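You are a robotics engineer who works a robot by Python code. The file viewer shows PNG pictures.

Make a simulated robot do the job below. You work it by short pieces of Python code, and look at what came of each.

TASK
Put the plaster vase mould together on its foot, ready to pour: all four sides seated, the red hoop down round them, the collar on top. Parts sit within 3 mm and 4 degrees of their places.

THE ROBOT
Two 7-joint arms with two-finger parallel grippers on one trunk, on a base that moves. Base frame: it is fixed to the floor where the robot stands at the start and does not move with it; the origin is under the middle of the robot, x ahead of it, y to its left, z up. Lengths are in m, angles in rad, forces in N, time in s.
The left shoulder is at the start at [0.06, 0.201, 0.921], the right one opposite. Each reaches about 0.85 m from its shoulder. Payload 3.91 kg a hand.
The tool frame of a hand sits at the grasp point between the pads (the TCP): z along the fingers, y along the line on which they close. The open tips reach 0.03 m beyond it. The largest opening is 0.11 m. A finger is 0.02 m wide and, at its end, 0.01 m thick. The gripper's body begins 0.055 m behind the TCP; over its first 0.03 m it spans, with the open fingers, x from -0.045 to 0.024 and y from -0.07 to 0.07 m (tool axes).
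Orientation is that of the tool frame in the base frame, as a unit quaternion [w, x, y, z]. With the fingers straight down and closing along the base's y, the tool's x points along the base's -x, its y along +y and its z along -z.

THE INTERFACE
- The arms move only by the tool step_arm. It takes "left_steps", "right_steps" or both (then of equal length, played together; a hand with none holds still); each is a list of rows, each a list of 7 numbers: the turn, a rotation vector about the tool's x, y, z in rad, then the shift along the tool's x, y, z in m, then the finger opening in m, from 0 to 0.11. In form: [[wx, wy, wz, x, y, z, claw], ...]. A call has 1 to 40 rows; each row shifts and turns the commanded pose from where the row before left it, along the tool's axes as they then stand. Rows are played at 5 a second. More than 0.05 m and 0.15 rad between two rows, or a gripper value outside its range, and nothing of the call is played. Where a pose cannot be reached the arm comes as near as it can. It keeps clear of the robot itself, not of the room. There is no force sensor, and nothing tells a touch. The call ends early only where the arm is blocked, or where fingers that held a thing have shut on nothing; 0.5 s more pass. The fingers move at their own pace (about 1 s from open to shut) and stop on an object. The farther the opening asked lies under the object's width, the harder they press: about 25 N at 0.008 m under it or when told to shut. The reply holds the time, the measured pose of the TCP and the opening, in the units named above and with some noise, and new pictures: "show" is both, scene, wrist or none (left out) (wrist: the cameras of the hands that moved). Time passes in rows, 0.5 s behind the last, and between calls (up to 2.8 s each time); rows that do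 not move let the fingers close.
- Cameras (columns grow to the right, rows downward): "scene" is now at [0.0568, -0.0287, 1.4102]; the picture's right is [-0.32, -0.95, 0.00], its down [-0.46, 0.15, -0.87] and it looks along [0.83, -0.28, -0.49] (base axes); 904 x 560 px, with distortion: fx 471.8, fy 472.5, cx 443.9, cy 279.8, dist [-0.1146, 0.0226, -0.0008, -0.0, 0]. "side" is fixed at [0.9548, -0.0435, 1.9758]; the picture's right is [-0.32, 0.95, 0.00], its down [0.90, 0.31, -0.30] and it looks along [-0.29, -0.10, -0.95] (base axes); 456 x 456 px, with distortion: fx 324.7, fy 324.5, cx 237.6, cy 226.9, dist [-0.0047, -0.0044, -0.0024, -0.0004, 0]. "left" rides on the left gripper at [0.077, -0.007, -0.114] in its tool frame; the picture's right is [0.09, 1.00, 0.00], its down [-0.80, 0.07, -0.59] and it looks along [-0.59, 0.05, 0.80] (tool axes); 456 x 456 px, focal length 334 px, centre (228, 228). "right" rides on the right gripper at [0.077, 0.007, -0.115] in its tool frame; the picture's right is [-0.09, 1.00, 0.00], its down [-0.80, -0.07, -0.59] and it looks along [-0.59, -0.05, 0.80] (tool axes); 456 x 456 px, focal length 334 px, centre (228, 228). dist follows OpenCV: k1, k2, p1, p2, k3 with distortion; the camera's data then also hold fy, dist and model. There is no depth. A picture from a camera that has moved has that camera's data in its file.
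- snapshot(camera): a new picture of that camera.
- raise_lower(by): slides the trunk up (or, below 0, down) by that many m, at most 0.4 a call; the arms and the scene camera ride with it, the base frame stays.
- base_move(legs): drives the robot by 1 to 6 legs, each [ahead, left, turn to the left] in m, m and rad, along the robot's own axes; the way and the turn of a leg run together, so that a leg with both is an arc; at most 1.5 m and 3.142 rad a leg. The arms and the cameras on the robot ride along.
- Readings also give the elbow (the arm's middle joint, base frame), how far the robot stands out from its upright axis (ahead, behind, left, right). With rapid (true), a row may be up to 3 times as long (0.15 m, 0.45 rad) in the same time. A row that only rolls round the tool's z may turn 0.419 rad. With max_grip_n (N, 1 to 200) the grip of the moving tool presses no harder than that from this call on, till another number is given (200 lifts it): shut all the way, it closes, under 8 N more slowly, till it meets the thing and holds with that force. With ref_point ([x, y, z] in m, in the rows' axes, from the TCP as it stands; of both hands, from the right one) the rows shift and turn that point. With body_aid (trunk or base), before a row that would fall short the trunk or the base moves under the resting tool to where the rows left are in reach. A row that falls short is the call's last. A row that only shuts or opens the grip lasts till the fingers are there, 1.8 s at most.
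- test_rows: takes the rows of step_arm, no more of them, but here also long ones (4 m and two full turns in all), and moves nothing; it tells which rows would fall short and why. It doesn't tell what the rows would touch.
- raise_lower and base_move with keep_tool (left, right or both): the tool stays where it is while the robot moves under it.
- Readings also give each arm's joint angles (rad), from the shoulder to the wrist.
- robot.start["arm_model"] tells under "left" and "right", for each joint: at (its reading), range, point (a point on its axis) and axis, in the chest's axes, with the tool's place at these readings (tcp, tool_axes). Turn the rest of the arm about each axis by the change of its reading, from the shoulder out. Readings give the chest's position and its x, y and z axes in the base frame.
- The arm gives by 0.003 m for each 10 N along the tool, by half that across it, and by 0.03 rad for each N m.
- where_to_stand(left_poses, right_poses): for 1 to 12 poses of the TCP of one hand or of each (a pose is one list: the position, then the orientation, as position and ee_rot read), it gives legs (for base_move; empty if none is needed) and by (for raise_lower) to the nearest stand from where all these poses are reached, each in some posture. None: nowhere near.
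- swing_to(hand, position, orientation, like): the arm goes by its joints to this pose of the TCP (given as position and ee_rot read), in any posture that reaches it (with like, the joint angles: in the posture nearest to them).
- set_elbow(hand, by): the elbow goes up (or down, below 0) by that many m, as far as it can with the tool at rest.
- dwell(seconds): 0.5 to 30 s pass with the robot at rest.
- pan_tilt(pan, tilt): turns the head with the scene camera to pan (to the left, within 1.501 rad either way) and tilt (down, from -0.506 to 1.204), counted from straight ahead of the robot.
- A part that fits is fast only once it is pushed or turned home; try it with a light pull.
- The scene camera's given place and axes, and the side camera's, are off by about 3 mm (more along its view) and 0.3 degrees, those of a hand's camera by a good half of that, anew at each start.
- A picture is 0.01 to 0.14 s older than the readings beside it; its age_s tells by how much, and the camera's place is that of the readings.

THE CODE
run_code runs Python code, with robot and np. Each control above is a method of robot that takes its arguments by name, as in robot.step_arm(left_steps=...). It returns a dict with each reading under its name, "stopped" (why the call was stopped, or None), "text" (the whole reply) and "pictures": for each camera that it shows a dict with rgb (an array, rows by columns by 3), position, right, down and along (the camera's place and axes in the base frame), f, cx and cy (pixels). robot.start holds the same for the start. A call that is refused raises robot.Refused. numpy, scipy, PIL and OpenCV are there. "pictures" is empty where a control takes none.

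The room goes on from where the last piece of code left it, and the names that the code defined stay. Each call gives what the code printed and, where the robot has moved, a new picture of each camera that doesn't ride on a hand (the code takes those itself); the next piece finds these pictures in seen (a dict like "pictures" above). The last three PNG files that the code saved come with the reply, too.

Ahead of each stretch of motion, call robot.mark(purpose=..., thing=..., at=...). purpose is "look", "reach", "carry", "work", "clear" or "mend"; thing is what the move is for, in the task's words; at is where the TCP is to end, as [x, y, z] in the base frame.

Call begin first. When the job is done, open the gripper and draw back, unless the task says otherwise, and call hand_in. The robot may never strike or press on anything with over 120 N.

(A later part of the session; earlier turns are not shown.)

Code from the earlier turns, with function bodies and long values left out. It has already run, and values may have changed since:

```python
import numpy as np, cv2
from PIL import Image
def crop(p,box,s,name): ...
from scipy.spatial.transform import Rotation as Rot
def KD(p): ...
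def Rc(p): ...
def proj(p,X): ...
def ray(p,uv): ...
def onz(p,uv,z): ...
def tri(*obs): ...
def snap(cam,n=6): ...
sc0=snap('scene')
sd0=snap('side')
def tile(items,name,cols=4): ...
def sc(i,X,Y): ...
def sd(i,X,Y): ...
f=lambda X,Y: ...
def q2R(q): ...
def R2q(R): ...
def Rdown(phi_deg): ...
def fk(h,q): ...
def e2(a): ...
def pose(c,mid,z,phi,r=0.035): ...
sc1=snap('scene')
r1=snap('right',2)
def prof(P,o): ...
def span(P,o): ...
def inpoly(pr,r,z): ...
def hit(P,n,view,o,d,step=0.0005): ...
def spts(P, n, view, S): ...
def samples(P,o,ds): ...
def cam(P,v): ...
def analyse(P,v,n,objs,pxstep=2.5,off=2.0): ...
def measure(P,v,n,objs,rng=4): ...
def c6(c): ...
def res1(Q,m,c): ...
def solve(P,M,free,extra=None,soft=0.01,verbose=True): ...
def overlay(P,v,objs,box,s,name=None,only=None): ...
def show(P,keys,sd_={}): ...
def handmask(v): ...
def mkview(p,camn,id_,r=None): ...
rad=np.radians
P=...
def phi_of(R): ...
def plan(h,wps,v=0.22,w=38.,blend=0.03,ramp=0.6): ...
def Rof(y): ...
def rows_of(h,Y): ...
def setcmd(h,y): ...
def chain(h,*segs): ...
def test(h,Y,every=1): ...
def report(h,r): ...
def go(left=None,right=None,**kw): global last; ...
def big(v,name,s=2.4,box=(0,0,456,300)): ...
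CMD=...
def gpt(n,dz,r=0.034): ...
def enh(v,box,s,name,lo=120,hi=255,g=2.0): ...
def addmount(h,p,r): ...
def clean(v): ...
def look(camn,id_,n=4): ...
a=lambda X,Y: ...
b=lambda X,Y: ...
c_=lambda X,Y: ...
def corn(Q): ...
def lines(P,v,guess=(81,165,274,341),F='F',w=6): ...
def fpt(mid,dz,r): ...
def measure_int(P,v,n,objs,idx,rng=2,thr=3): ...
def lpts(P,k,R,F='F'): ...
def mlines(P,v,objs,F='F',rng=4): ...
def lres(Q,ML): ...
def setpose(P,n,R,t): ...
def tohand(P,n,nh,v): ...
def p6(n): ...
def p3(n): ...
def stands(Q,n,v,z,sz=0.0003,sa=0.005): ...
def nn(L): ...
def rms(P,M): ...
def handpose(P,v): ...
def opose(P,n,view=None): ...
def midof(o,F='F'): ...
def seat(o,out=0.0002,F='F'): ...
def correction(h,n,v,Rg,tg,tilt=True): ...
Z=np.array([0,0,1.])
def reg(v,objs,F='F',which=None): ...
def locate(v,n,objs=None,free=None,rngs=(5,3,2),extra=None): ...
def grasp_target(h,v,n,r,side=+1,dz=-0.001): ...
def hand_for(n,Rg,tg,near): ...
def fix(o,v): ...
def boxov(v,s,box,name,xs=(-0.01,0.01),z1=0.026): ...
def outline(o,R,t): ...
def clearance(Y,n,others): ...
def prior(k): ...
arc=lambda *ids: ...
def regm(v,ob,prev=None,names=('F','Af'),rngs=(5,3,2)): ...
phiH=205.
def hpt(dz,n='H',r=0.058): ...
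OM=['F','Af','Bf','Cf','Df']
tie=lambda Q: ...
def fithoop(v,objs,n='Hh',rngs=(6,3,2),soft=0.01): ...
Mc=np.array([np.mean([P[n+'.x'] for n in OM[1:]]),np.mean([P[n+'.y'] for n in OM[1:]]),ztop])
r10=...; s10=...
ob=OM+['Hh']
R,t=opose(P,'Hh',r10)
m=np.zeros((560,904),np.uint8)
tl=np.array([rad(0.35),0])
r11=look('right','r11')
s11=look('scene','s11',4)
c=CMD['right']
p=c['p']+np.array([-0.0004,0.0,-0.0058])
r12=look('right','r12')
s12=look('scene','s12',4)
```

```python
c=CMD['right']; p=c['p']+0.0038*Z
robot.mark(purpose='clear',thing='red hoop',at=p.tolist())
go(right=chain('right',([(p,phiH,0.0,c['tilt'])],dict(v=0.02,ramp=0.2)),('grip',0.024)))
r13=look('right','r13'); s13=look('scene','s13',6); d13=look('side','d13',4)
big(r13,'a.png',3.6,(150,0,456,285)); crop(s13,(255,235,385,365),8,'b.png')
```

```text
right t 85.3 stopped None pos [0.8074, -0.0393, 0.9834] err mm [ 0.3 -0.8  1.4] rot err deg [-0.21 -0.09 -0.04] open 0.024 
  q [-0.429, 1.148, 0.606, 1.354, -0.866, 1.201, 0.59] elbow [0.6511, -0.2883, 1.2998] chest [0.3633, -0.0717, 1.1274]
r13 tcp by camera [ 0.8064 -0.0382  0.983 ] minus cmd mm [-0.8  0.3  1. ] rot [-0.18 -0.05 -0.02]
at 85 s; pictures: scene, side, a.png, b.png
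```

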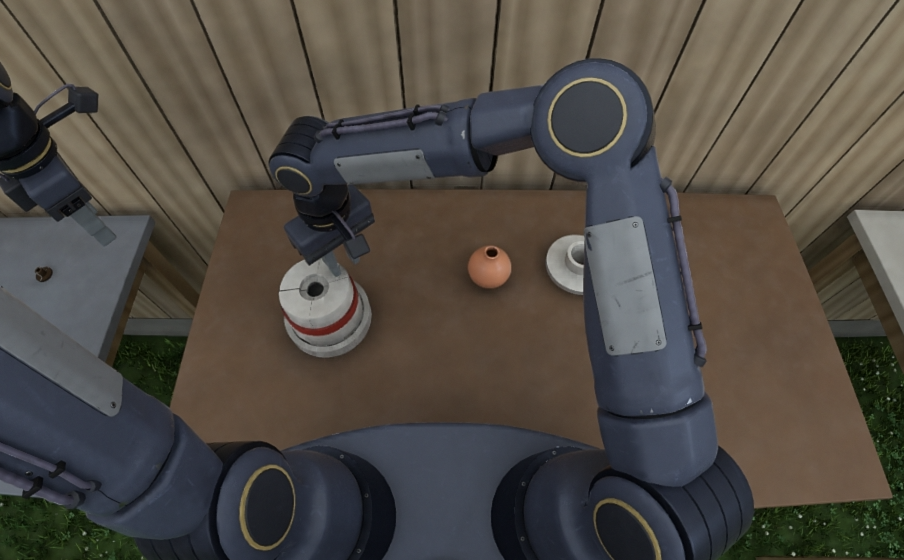

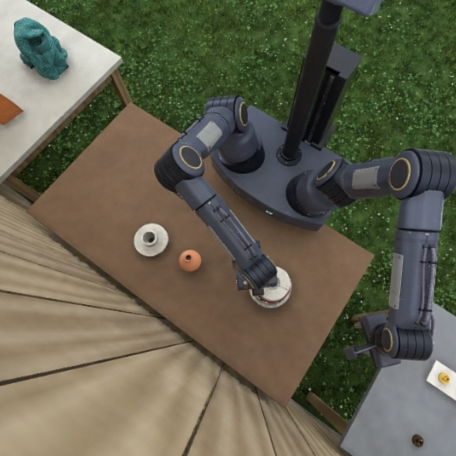

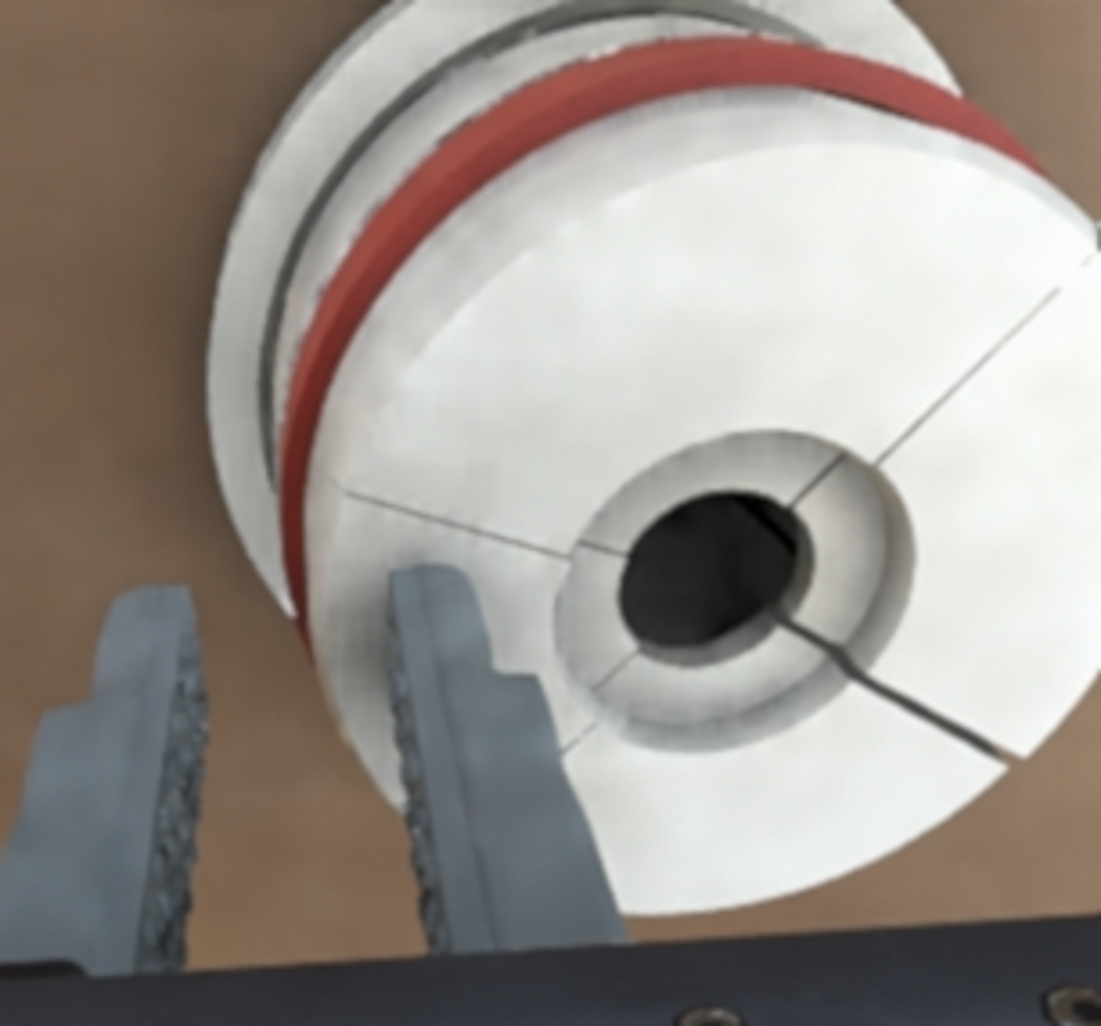

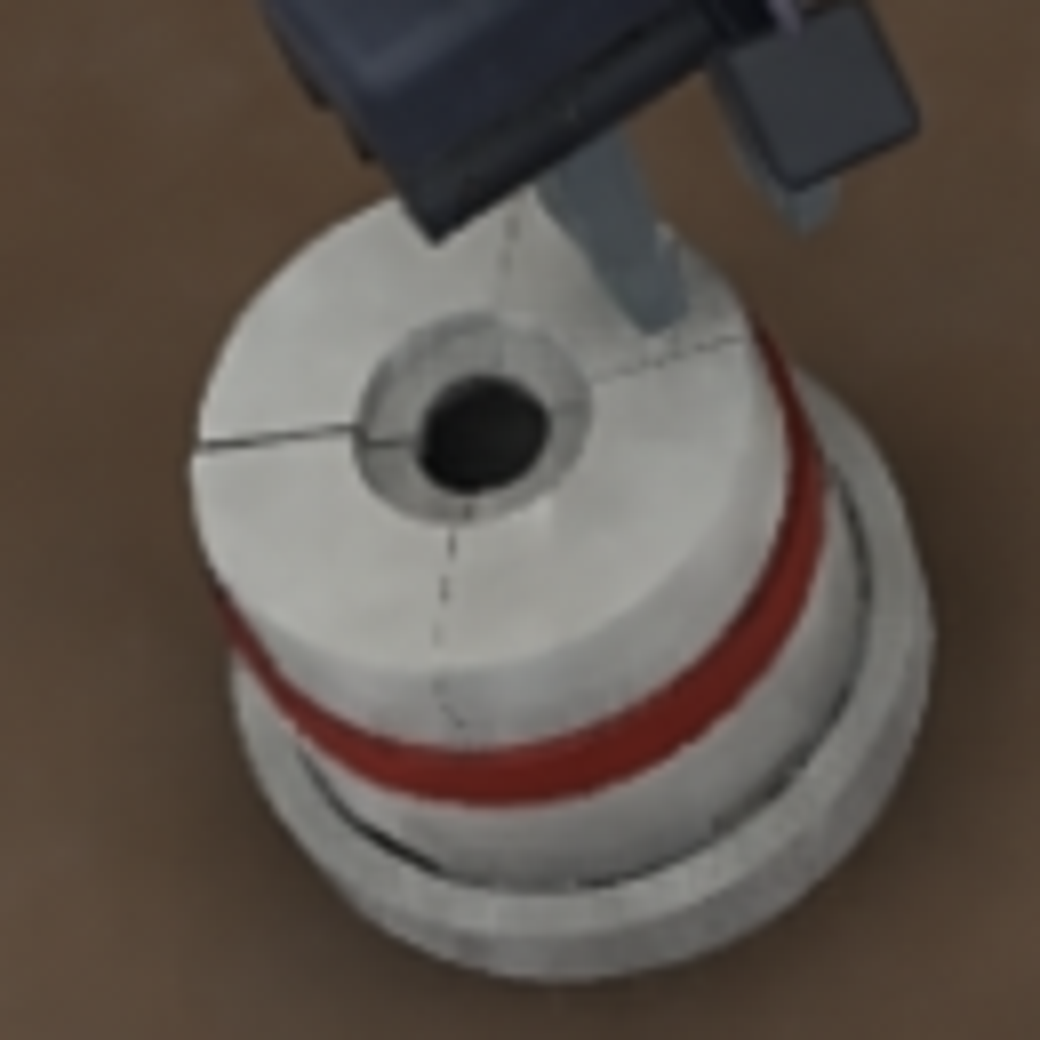

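```python
zl=P['zT']+P['Fh']+P['hs']; setpose(P,'Hw',np.eye(3),[Mc[0],Mc[1],zl]); ob=OM+['Hw']
regm(r13,ob,r12,names=OM)
m=np.zeros((560,904),np.uint8); cv2.fillPoly(m,[np.array([(280,225),(292,252),(308,269),(322,262),(336,281),(366,266),(380,240)],np.int32)],1); s13['mask']=m>0
for rng in(3,2):
    M=nn([measure(P,s13,n,ob,rng) for n in OM]); solve(P,M,c6('s13'))
overlay(P,r13,ob,(200,0,456,200),4.4,'a.png',only=['Hw']); overlay(P,s13,ob,(270,255,380,365),8,'b.png',only=['Hw'])
for rng in(3,2):
    M=nn([measure(P,v,'Hw',ob,rng) for v in(r13,s13)]); e=solve(P,M,['Hw.'+k for k in 'xyzab'],lambda Q:np.array([Q['Hw.x']-Mc[0],Q['Hw.y']-Mc[1]])/0.0003)
show(P,p6('Hw'),e); print('ledge z',zl)
P.update(K0=0.006,K1=0.017,K2=0.041,KR=0.06)
kd=['KR','K0','K1','K2','Kr','Ki']
for rng in(3,2,2):
    M=nn([measure(P,v,'K',['K'],rng) for v in(sc0,sc1,sd0,r1)]+[measure_int(P,v,'K',['K'],arc(4,6,7),2,5) for v in(sc0,sc1,r1)]); e=solve(P,M,['K.x','K.y']+kd,soft=0.002)
show(P,['K.x','K.y']+kd,e)
i1=overlay(P,sc0,['K'],(488,295,563,360),8); i2=overlay(P,sc1,['K'],(540,230,615,295),8)
Image.fromarray(np.hstack([np.array(i1),np.array(i2)])).save('c.png')
```

```text
r13.w0 -2.2±1.1; r13.w1 -1.9±1.5; r13.w2 -0.8±1.7; r13.t0 -1.2±0.3; r13.t1 1.7±0.2; r13.t2 0.6±0.2
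[('r13', 'F', 67, 0.18), ('r13', 'Af', 32, 0.41), ('r13', 'Bf', 14, 1.18), ('r13', 'Cf', 8, 0.47), ('r13', 'Df', 14, 0.25), ('r13', 'F', 46, 0.17), ('r13', 'Af', 15, 0.89), ('r13', 'Bf', 8, 0.84), ('r13', 'Cf', 14, 0.3), ('r13', 'Df', 19, 0.36)]
Hw.x 783.7±0.1; Hw.y 14.1±0.1; Hw.z 903.2±0.4; Hw.m 0.0±0.0; Hw.a 0.8±0.3; Hw.b -0.5±0.4
ledge z 0.9031345736839905
K.x 759.8±0.2; K.y -439.9±0.2; KR 60.6±0.1; K0 5.4±0.5; K1 16.6±0.4; K2 43.1±0.4; Kr 21.7±0.2; Ki 21.7±0.2
at 85 s; pictures: a.png, b.png, c.png
```

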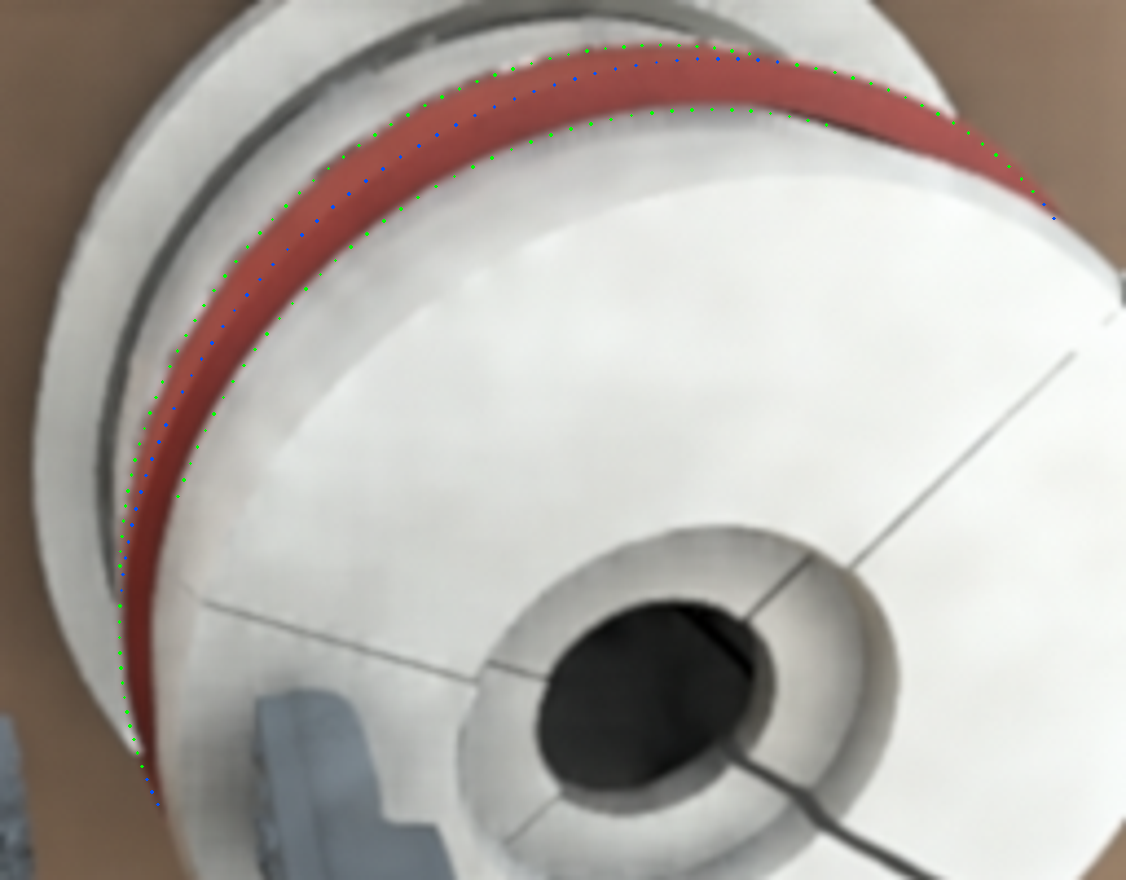

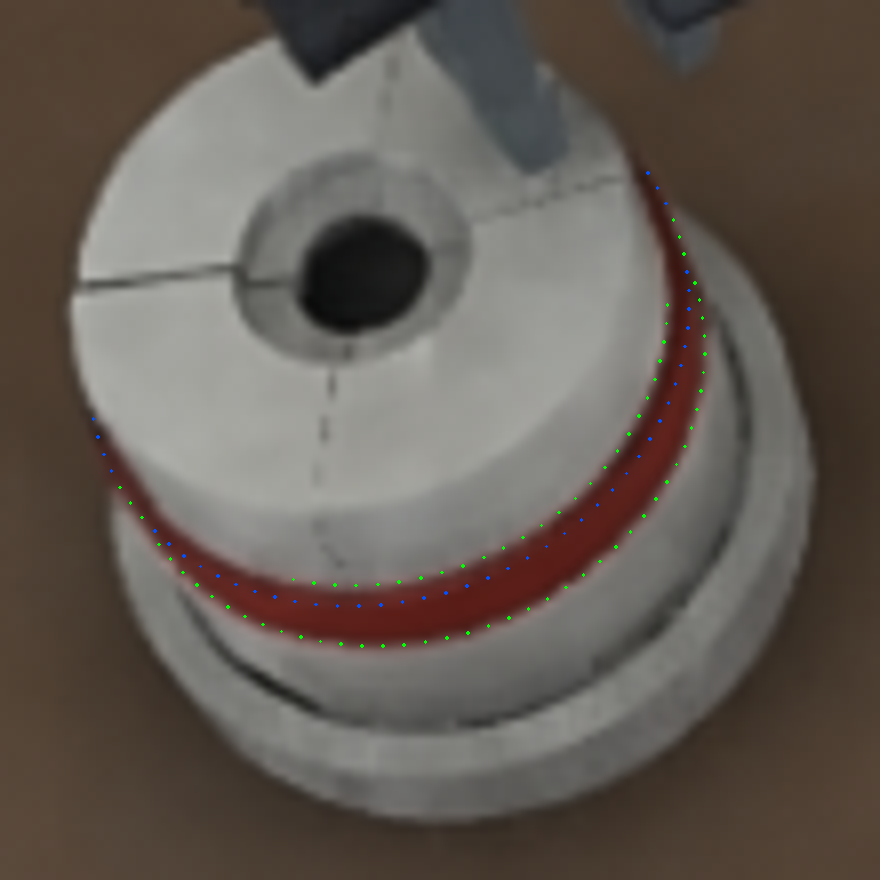

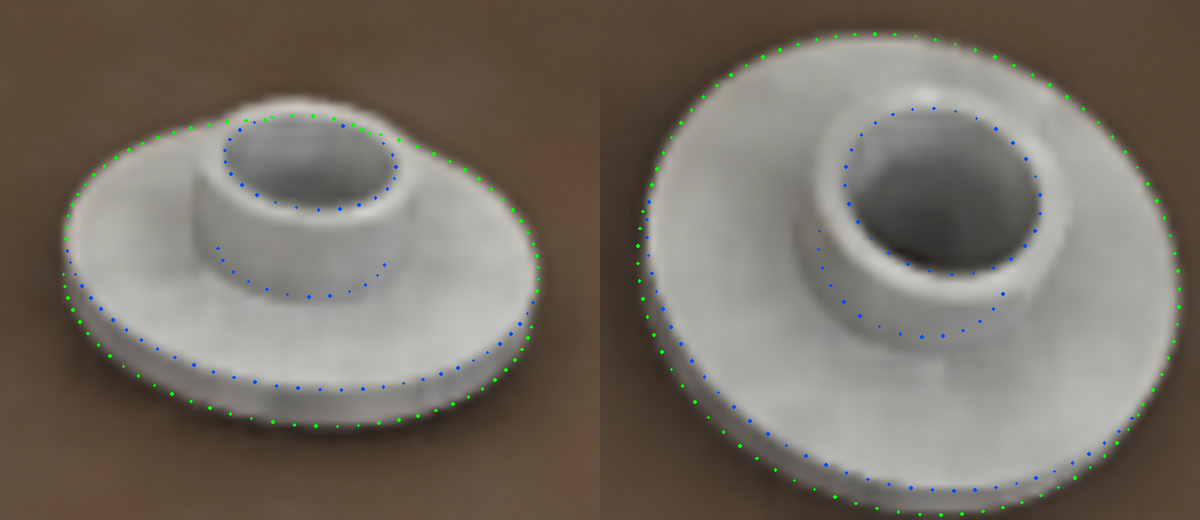

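```python
P['Kr']=0.027; c=CMD['right']
def kpt(dz,n='K'): return np.array([P[n+'.x'],P[n+'.y'],P['zT']+P['K1']+0.0045+0.030+dz])
Y=plan('right',[(c['p']+0.035*Z,phiH,0.024),(kpt(0.105)+[0,0.025,0],phiH,0.08),(kpt(0.045),phiH,0.08)],v=[0.12,0.21,0.13],blend=0.022,ramp=0.45)
print(np.round(Y[:,:3],3)); tx=robot.test_rows(right_steps=rows_of('right',Y))['text']; print(tx)
if 'every row is in reach' in tx:
    robot.mark(purpose='reach',thing='collar',at=kpt(0).tolist())
    go(right=Y)
    r14=look('right','r14'); P['K2_.x'],P['K2_.y']=P['K.x'],P['K.y']
    for rng,fr in((7,[]),(3,[]),(2,kd),(2,kd)):
        M=nn([measure(P,r14,'K2_',['K2_'],rng)]+([measure_int(P,r14,'K2_',['K2_'],arc(4,6,7),2,4)]+[measure(P,v,'K',['K'],2) for v in(sc0,sc1,r1)] if fr else []))
        e=solve(P,M,['K2_.x','K2_.y']+fr+(['K.x','K.y'] if fr else []),soft=0.003)
    show(P,['K.x','K.y','K2_.x','K2_.y']+kd,e); rms(P,M)
    overlay(P,r14,['K2_'],(70,0,400,285),3.4,'a.png')
```

```text
[[ 0.807 -0.039  0.987]
 [ 0.807 -0.04   1.001]
 [ 0.805 -0.055  1.014]
 [ 0.801 -0.091  1.014]
 [ 0.796 -0.13   1.012]
 [ 0.791 -0.17   1.01 ]
 [ 0.786 -0.209  1.008]
 [ 0.781 -0.248  1.006]
 [ 0.776 -0.288  1.004]
 [ 0.771 -0.327  1.001]
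 [ 0.766 -0.366  0.999]
 [ 0.762 -0.402  0.995]
 [ 0.76  -0.422  0.979]
 [ 0.76  -0.431  0.957]
 [ 0.76  -0.438  0.942]
 [ 0.76  -0.44   0.937]]
every row is in reach
right t 89.6 stopped None pos [0.7608, -0.4404, 0.937] err mm [ 1.  -0.5  0.3] rot err deg [-0.14  0.09 -0.04] open 0.078 
  q [0.469, 0.761, 0.553, 1.716, -0.93, 0.974, -0.133] elbow [0.5137, -0.5158, 1.3154] chest [0.364, -0.0717, 1.1258]
r14 tcp by camera [ 0.7606 -0.4391  0.9385] minus cmd mm [0.8 0.8 1.8] rot [-0.2   0.12  0.05]
K.x 759.8±0.3; K.y -439.8±0.2; K2_.x 760.5±0.2; K2_.y -438.0±0.1; KR 60.6±0.2; K0 5.6±0.4; K1 16.4±0.5; K2 42.9±0.5; Kr 28.2±0.1; Ki 22.0±0.1
[('r14', 'K2_', 168, 0.09), ('r14', 'K2_', 153, 0.1), ('sc0', 'K', 74, 0.12), ('sc1', 'K', 76, 0.07), ('r1', 'K', 37, 0.22)]
at 90 s; pictures: scene, side, a.png
```

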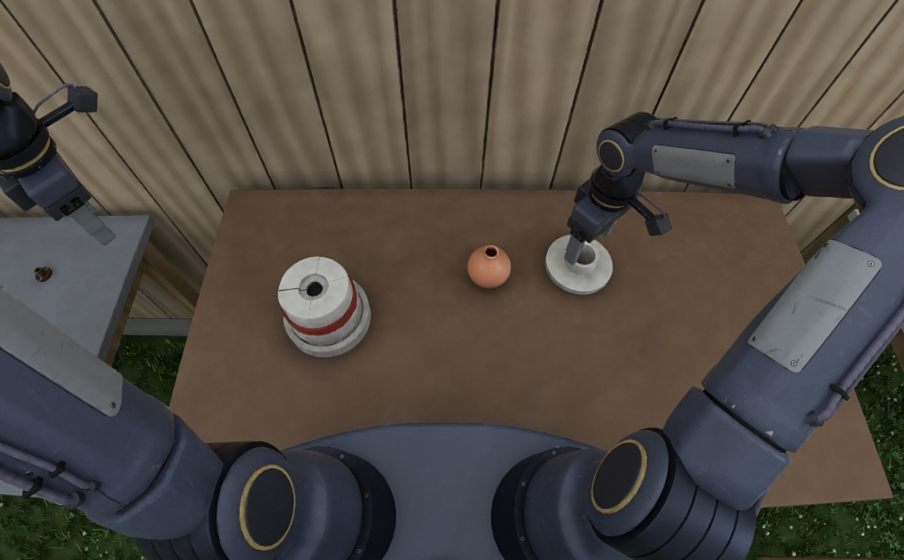

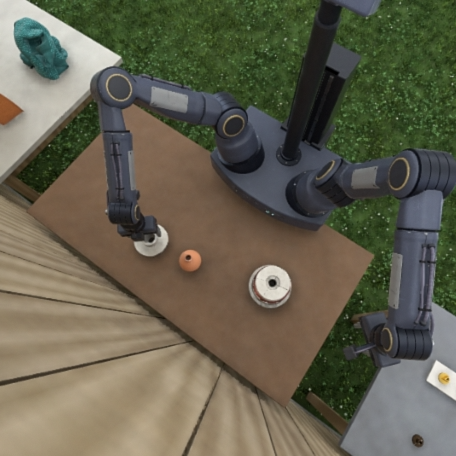

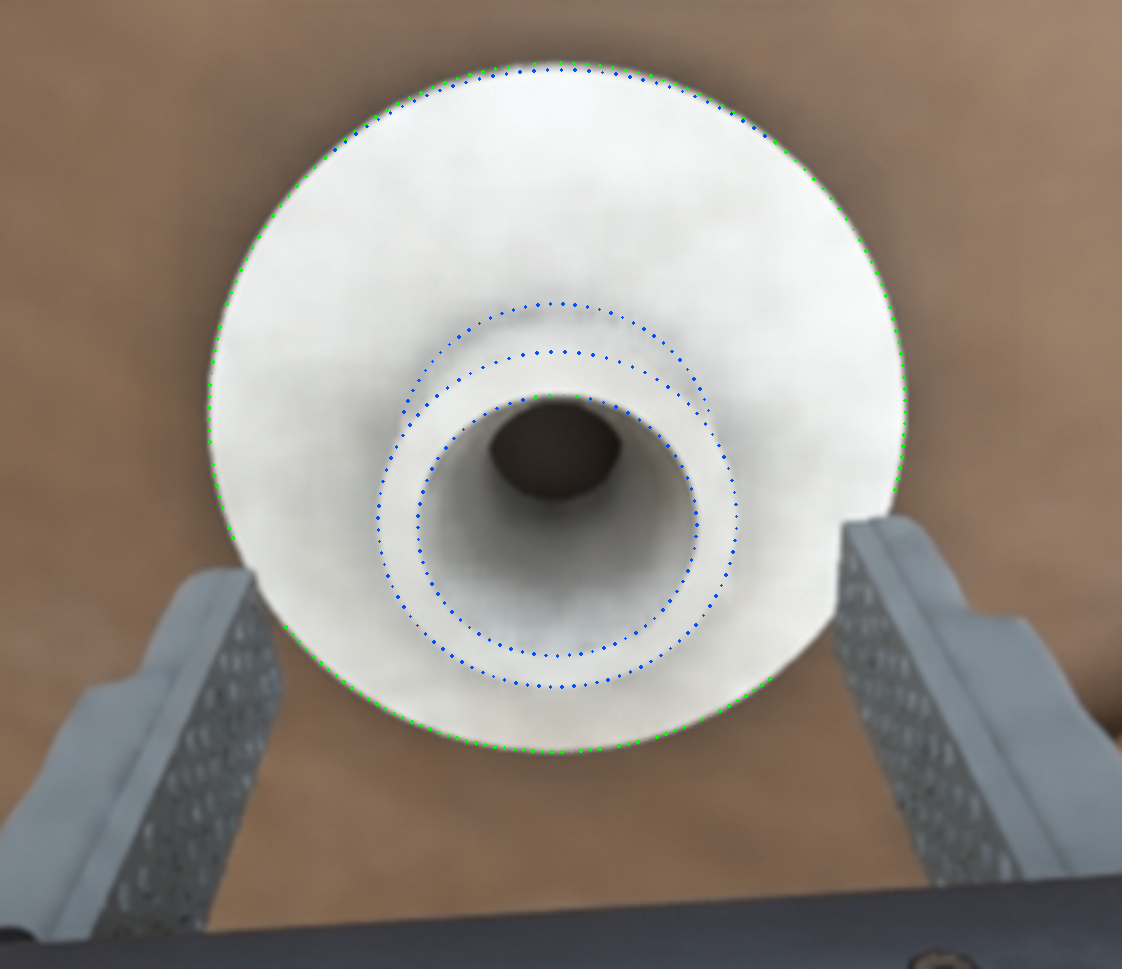

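```python
s14=look('scene','s14',6); d14=look('side','d14',6)
Rh,th_=handpose(P,r14); c=CMD['right']
g=kpt(0,'K2_')-0.0008*e2(phiH)-0.0005*e2(phiH+90); p=c['p']+g-th_; p[2]=g[2]-0.0007; print(np.round(1000*(p-c['p']),1))
go(right=chain('right',([(p,phiH,0.072)],dict(v=0.09,ramp=0.4)),('grip',0.046)))
r15=look('right','r15'); P['K2_.m']=0; tohand(P,'K2_','Kh',r15); show(P,p6('Kh'))
def fitK(v,objs,n='Kh',rngs=(5,3,2),extra=None):
    fr=[n+'.'+k for k in 'xyzab']
    for rng in rngs:
        M=nn([measure(P,v,n,objs,rng)]+([measure_int(P,v,n,objs,arc(7),2,4)] if rng<4 else [])); e=solve(P,M,fr,extra,soft=0.002)
    show(P,fr,e); rms(P,M); return M
fitK(r15,['Kh']); overlay(P,r15,['Kh'],(70,0,400,285),3.4,'a.png')
```

```text
[  0.4   1.9 -45.8]
right t 92.1 stopped None pos [0.7612, -0.4369, 0.8927] err mm [1.  1.1 1.9] rot err deg [ 0.16 -0.2  -0.04] open 0.0548 
  q [0.473, 0.857, 0.506, 1.719, -1.016, 0.885, -0.077] elbow [0.53, -0.5221, 1.2936] chest [0.3638, -0.0731, 1.1268]
r15 tcp by camera [ 0.7613 -0.4376  0.8922] minus cmd mm [1.1 0.4 1.4] rot [ 0.22 -0.21 -0.01]
Kh.x 1.1±0.0; Kh.y 0.2±0.0; Kh.z -51.6±0.0; Kh.m 155.0±0.0; Kh.a 0.1±0.0; Kh.b -0.3±0.0
Kh.x 1.0±0.0; Kh.y 0.1±0.0; Kh.z -52.8±0.1; Kh.a 0.2±0.1; Kh.b -0.3±0.1
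[('r15', 'Kh', 148, 0.08), ('r15', 'Kh', 32, 0.14)]
at 92 s; pictures: scene, side, a.png
```

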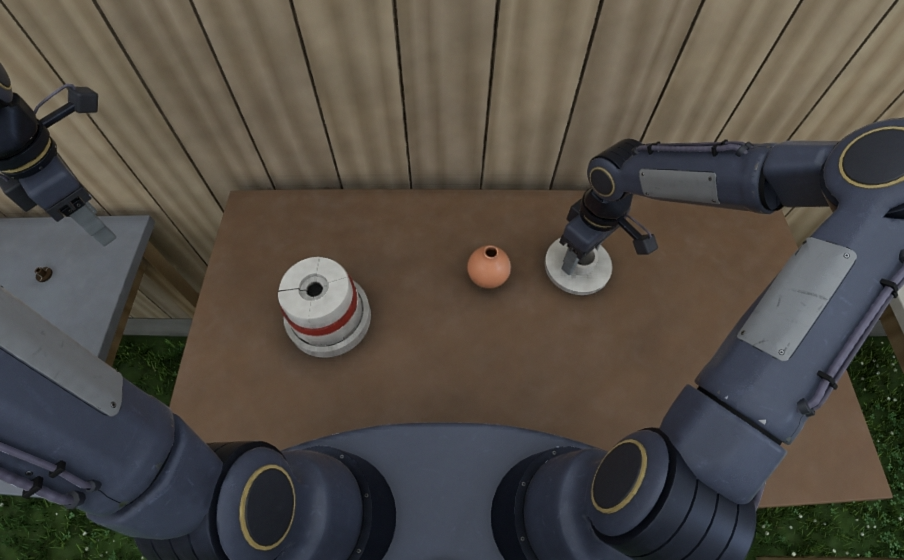

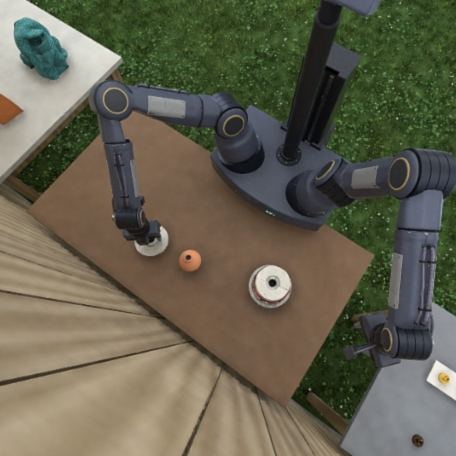

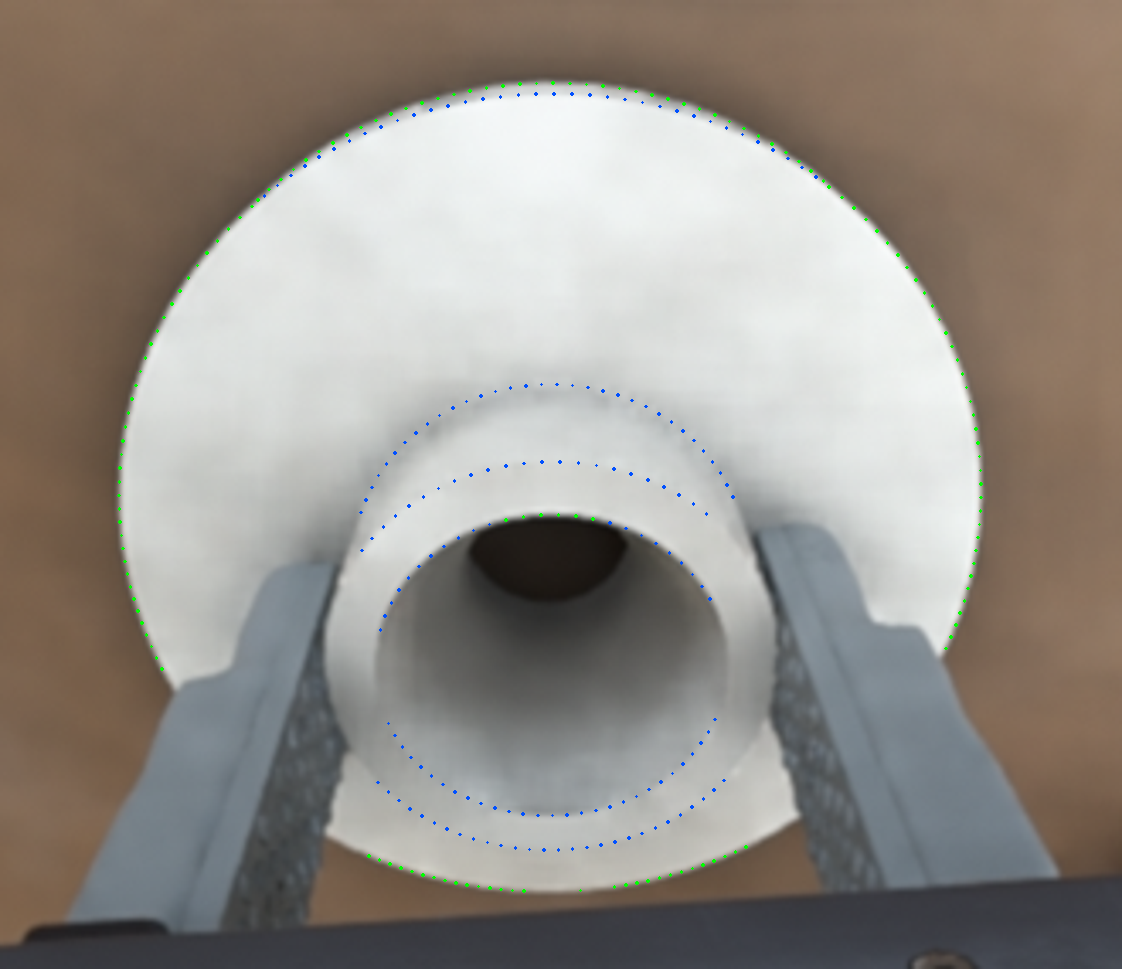

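```python
c=CMD['right']; Kseat=Mc-P['K0']*Z
pg=Kseat-Rot.from_rotvec([0,0,rad(phiH)]).apply([P['Kh.x'],P['Kh.y'],P['Kh.z']])+[-0.001,-0.0003,0]
Y=plan('right',[(c['p']+0.125*Z+[0,0.015,0],phiH,0.046),(pg+0.04*Z+[0,-0.12,0],phiH,0.046),(pg+0.035*Z,phiH,0.046),(pg+0.015*Z,phiH,0.046)],v=[0.16,0.2,0.16,0.07],blend=0.03,ramp=0.5)
print(np.round(Y[:,:3],3)); tx=robot.test_rows(right_steps=rows_of('right',Y))['text']; print(len(Y),tx)
if 'every row is in reach' in tx:
    robot.mark(purpose='carry',thing='collar',at=pg.tolist())
    go(right=Y)
    r16=look('right','r16'); s16=look('scene','s16',6); setpose(P,'Hw',np.eye(3),[Mc[0],Mc[1],zl]); ob=OM+['Hw','Kh']
    def regF(v):
        for rng in(5,3,2):
            M=nn([measure(P,v,'F',ob,rng)]+([measure_int(P,v,'F',ob,arc(3),2,8)] if rng<4 else [])); e=solve(P,M,c6(v['id']))
        show(P,c6(v['id']),e); rms(P,M)
    regF(r16)
    _=correction('right','Kh',r16,Rot.from_rotvec([0,0,rad(phiH)+P['Kh.m']]).as_matrix(),Kseat,tilt=False)
    overlay(P,r16,ob,(70,0,400,285),3.4,'a.png'); crop(s16,(255,235,385,365),8,'b.png')
```

```text
[[ 0.76  -0.437  0.897]
 [ 0.76  -0.435  0.916]
 [ 0.76  -0.431  0.945]
 [ 0.76  -0.427  0.976]
 [ 0.761 -0.418  1.002]
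 [ 0.762 -0.393  1.016]
 [ 0.765 -0.356  1.02 ]
 [ 0.768 -0.317  1.023]
 [ 0.771 -0.279  1.026]
 [ 0.774 -0.24   1.029]
 [ 0.777 -0.201  1.031]
 [ 0.78  -0.162  1.034]
 [ 0.782 -0.124  1.036]
 [ 0.783 -0.089  1.037]
 [ 0.784 -0.057  1.036]
 [ 0.784 -0.027  1.034]
 [ 0.784 -0.001  1.031]
 [ 0.784  0.011  1.023]
 [ 0.784  0.014  1.016]
 [ 0.784  0.014  1.013]]
20 every row is in reach
right t 96.8 stopped None pos [0.7843, 0.0152, 1.0138] err mm [0.5 1.3 0.8] rot err deg [ 0.02 -0.11 -0.04] open 0.0548 
  q [-0.553, 1.155, 0.635, 1.29, -0.826, 1.272, 0.663] elbow [0.6469, -0.2502, 1.3112] chest [0.363, -0.0716, 1.1261]
r16 tcp by camera [0.7851 0.014  1.0142] minus cmd mm [1.3 0.  1.2] rot [ 0.04 -0.07 -0.04]
r16.w0 0.1±2.0; r16.w1 -0.1±2.0; r16.w2 -0.1±2.0; r16.t0 0.7±0.5; r16.t1 -0.2±0.7; r16.t2 0.8±0.7
[('r16', 'F', 44, 0.14), ('r16', 'F', 29, 0.14)]
shift mm [ -0.4  -0.5 -15.5] rot deg [ 0.23 -0.13  0.03]
at 97 s; pictures: scene, side, a.png, b.png
```

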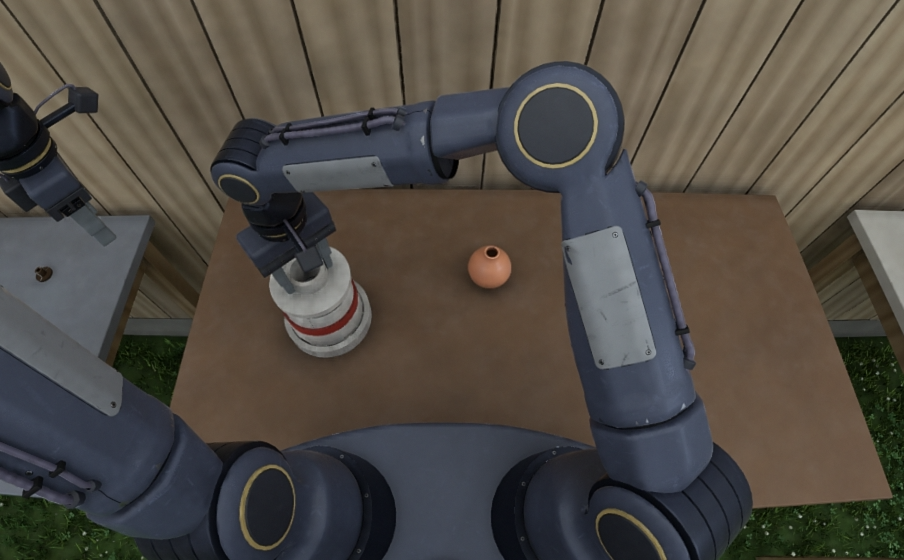

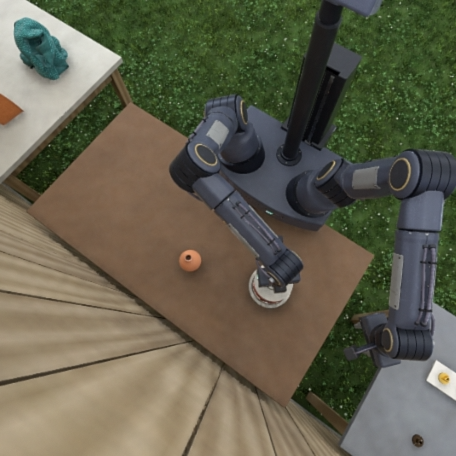

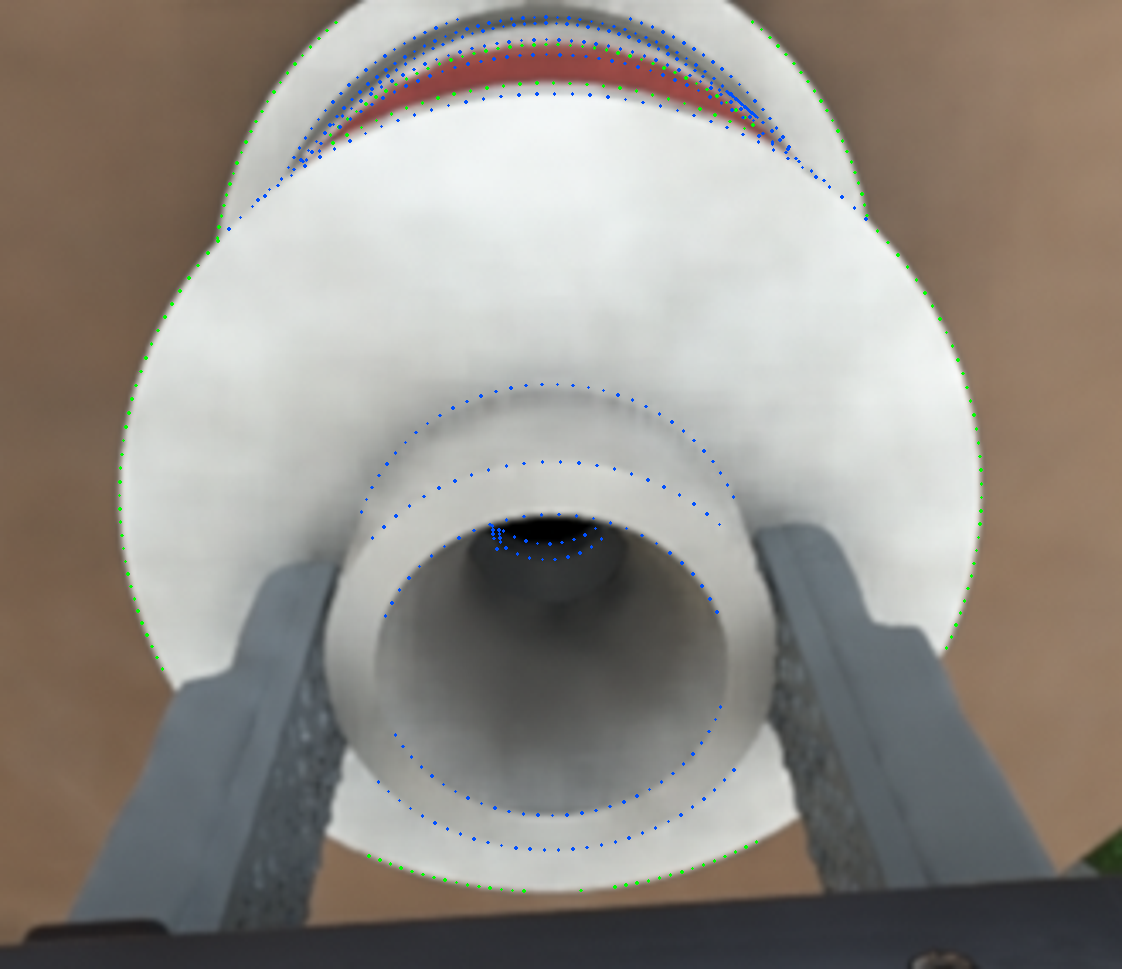

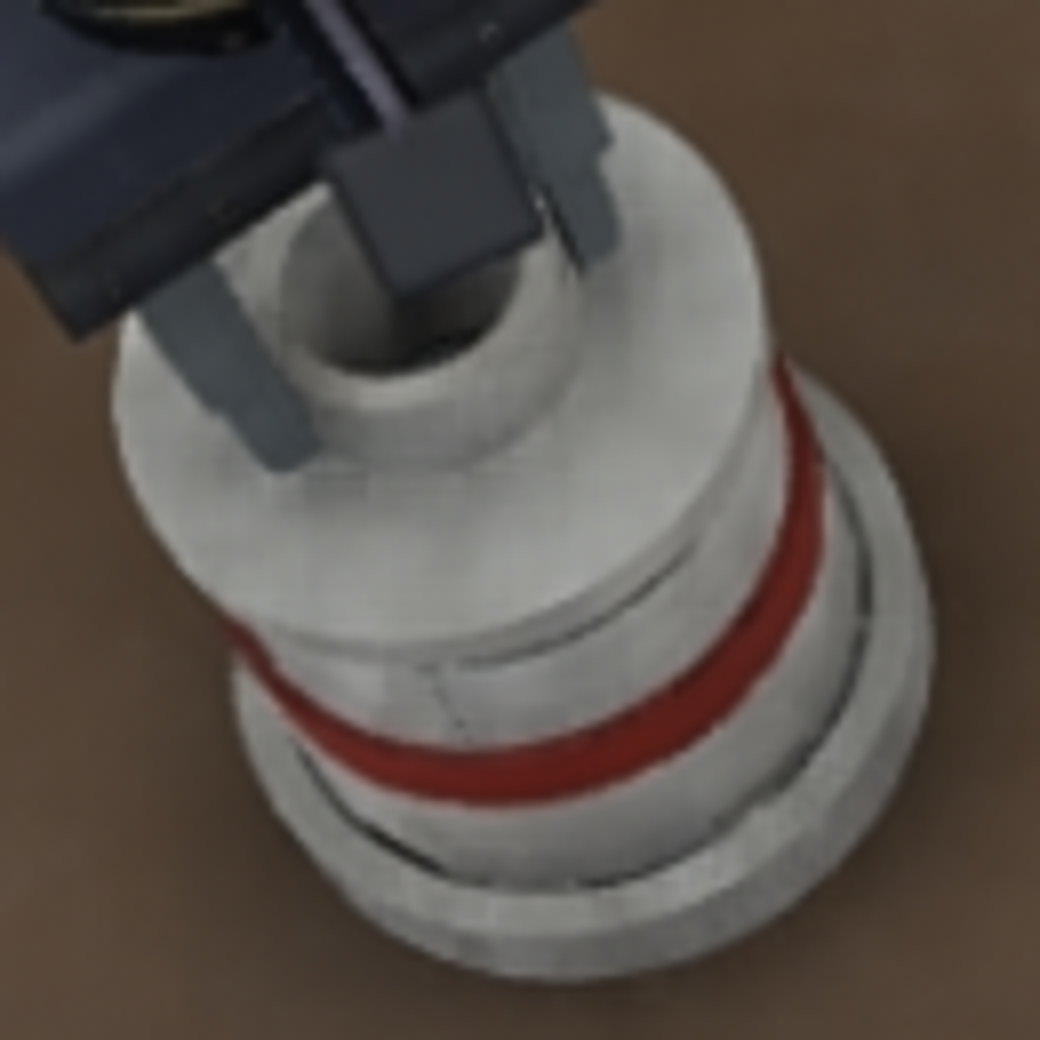

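```python
p,ph,tl=_
go(right=plan('right',[(p+0.008*Z,phiH,0.046),(p-0.0018*Z,phiH,0.046)],v=0.018,ramp=0.3,blend=0))
r17=look('right','r17'); s17=look('scene','s17',6); regF(r17)
_=correction('right','Kh',r17,Rot.from_rotvec([0,0,rad(phiH)+P['Kh.m']]).as_matrix(),Kseat,tilt=False)
overlay(P,r17,ob,(70,0,400,285),3.4,'a.png'); crop(s17,(255,235,385,365),8,'b.png')
```

```text
right t 98.4 stopped None pos [0.7825, 0.0132, 0.9975] err mm [-0.8 -0.2  1.8] rot err deg [ 0.16 -0.2  -0.04] open 0.0548 
  q [-0.548, 1.173, 0.62, 1.309, -0.838, 1.236, 0.672] elbow [0.6468, -0.2533, 1.3062] chest [0.3629, -0.0717, 1.1261]
r17 tcp by camera [0.7838 0.0143 0.9974] minus cmd mm [0.5 0.9 1.7] rot [ 0.06 -0.19  0.08]
r17.w0 0.1±2.0; r17.w1 0.0±2.0; r17.w2 -0.0±2.0; r17.t0 -1.0±0.5; r17.t1 0.0±0.6; r17.t2 0.0±0.5
[('r17', 'F', 50, 0.15), ('r17', 'F', 36, 0.11)]
shift mm [0.4 0.8 0.6] rot deg [ 0.22 -0.01 -0.08]
at 98 s; pictures: scene, side, a.png, b.png
```

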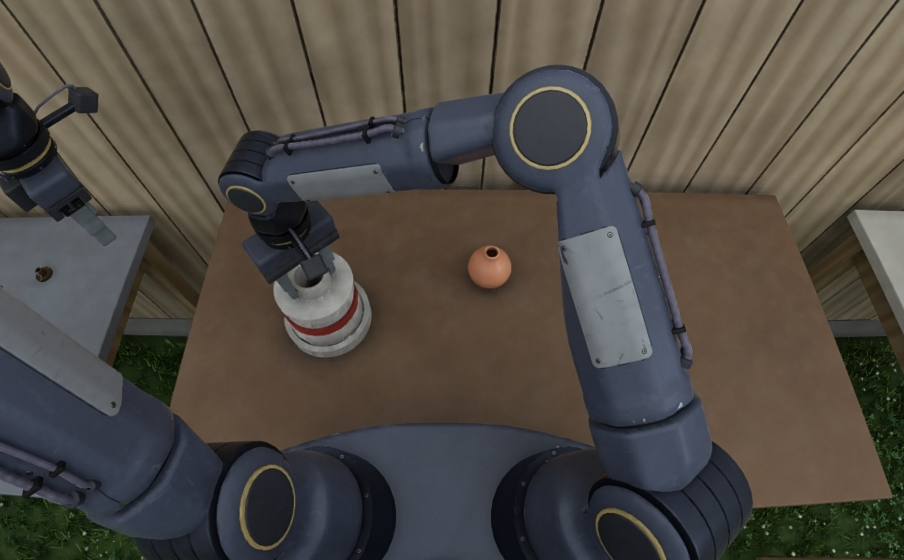

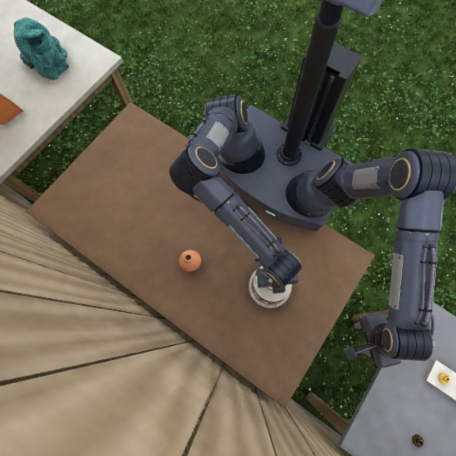

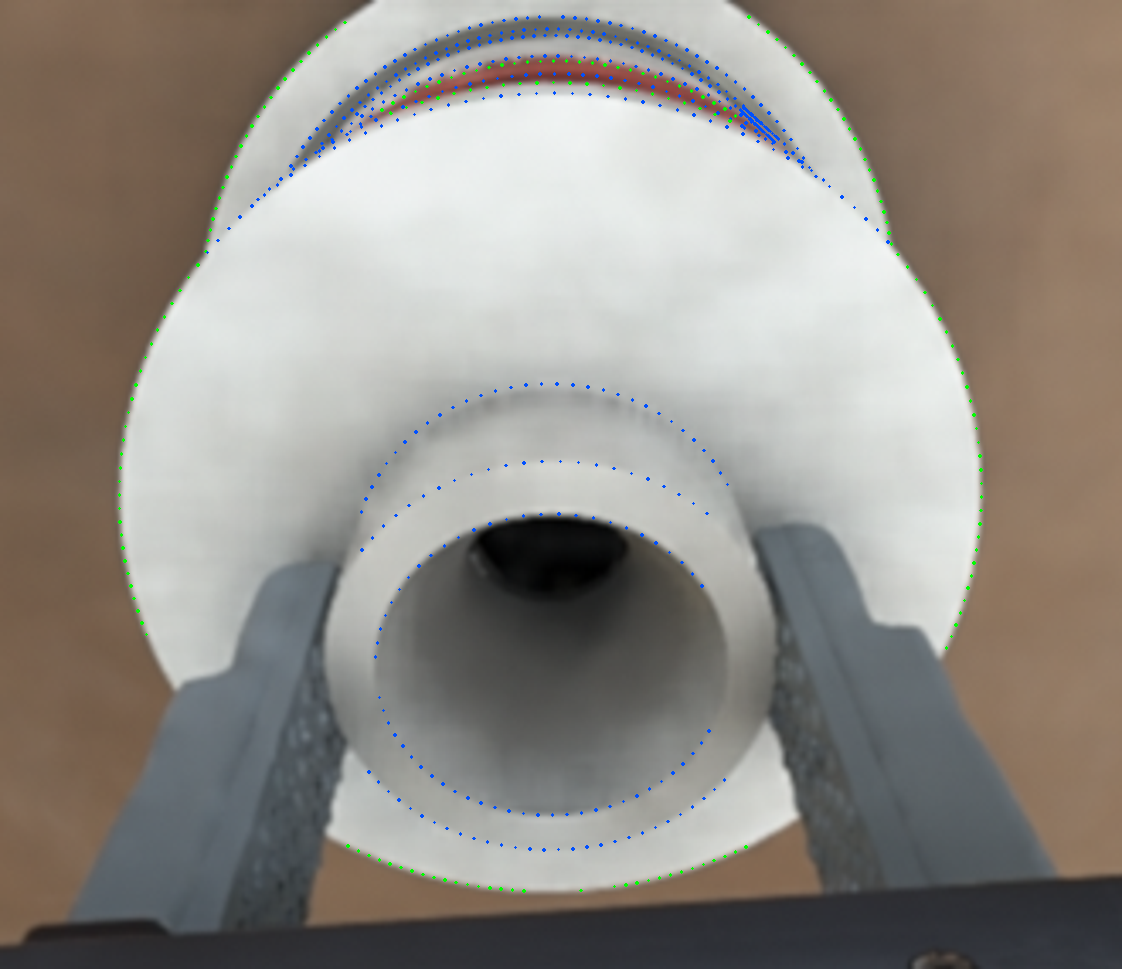

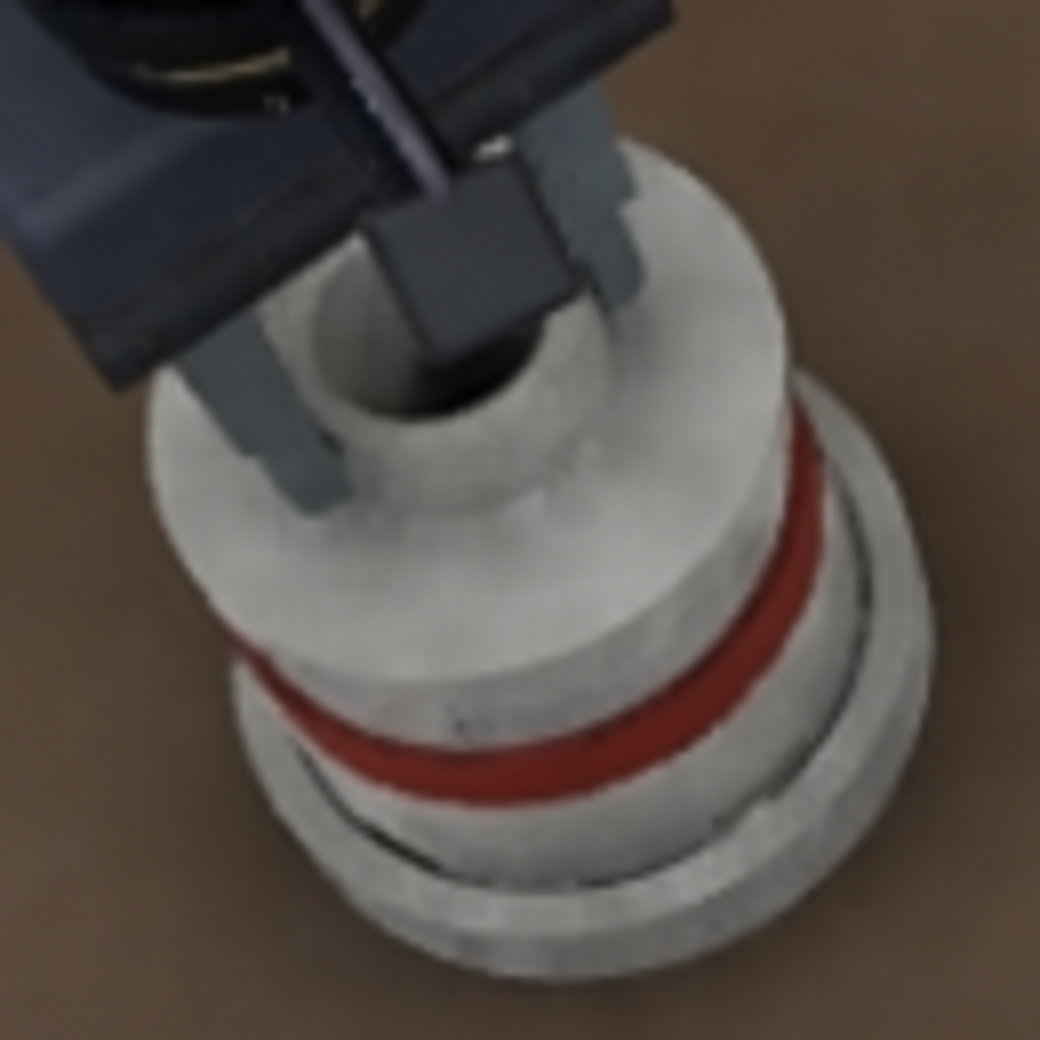

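```python
c=CMD['right']; away=np.array([0.70,-0.25,1.14])
Y=chain('right',('grip',0.085),([(c['p']+0.06*Z,phiH,0.085),(away,phiH,0.085)],dict(v=[0.12,0.2],blend=0.014,ramp=0.45)))
print(np.round(Y[:7,:3]-c['p'],4)); tx=robot.test_rows(right_steps=rows_of('right',Y))['text']; print(tx)
if 'every row is in reach' in tx:
    robot.mark(purpose='clear',thing='collar',at=away.tolist())
    go(right=Y)
    s18=look('scene','s18',8); d18=look('side','d18',8)
    setpose(P,'Kw',np.eye(3),Kseat); ob=OM+['Hw','Kw']
    for v in(s18,d18):
        for rng in(3,2):
            M=nn([measure(P,v,'F',ob,rng)]); solve(P,M,c6(v['id']))
        show(P,c6(v['id']))
    overlay(P,s18,ob,(260,240,385,365),8,'a.png',only=['F','Hw','Kw']); overlay(P,d18,ob,(240,250,306,316),14,'b.png',only=['F','Hw','Kw'])
    for rng in(3,2):
        M=nn([measure(P,v,'Kw',ob,rng) for v in(s18,d18)]+[measure_int(P,v,'Kw',ob,arc(7),2,5) for v in(s18,d18)]+[measure_int(P,s18,'Kw',ob,arc(4),2,5)]); e=solve(P,M,['Kw.'+k for k in 'xyzab'])
    show(P,p6('Kw'),e); print('seat',Kseat)
```

```text
[[ 0.      0.      0.    ]
 [ 0.     -0.      0.0053]
 [ 0.     -0.      0.0213]
 [-0.0001 -0.0002  0.0448]
 [-0.0045 -0.0143  0.064 ]
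 [-0.0157 -0.0497  0.0759]
 [-0.0272 -0.0861  0.0876]]
every row is in reach
right t 101.9 stopped None pos [0.6992, -0.2507, 1.1396] err mm [-0.8 -0.7 -0.4] rot err deg [ 0.16 -0.2   0.18] open 0.0857 
  q [0.127, 0.4, 0.853, 1.815, -0.572, 1.349, 0.215] elbow [0.4541, -0.4365, 1.413] chest [0.3638, -0.072, 1.1259]
s18.w0 0.1±0.0; s18.w1 0.0±0.0; s18.w2 0.0±0.0; s18.t0 -0.0±0.0; s18.t1 0.0±0.0; s18.t2 0.0±0.0
d18.w0 0.3±0.0; d18.w1 0.2±0.0; d18.w2 -0.1±0.0; d18.t0 -0.0±0.0; d18.t1 0.1±0.0; d18.t2 -0.0±0.0
Kw.x 783.8±0.5; Kw.y 12.7±0.2; Kw.z 945.3±0.7; Kw.m 0.0±0.0; Kw.a -0.1±0.4; Kw.b 0.2±0.4
seat [0.7839 0.0137 0.9452]
at 102 s; pictures: scene, side, a.png, b.png
```

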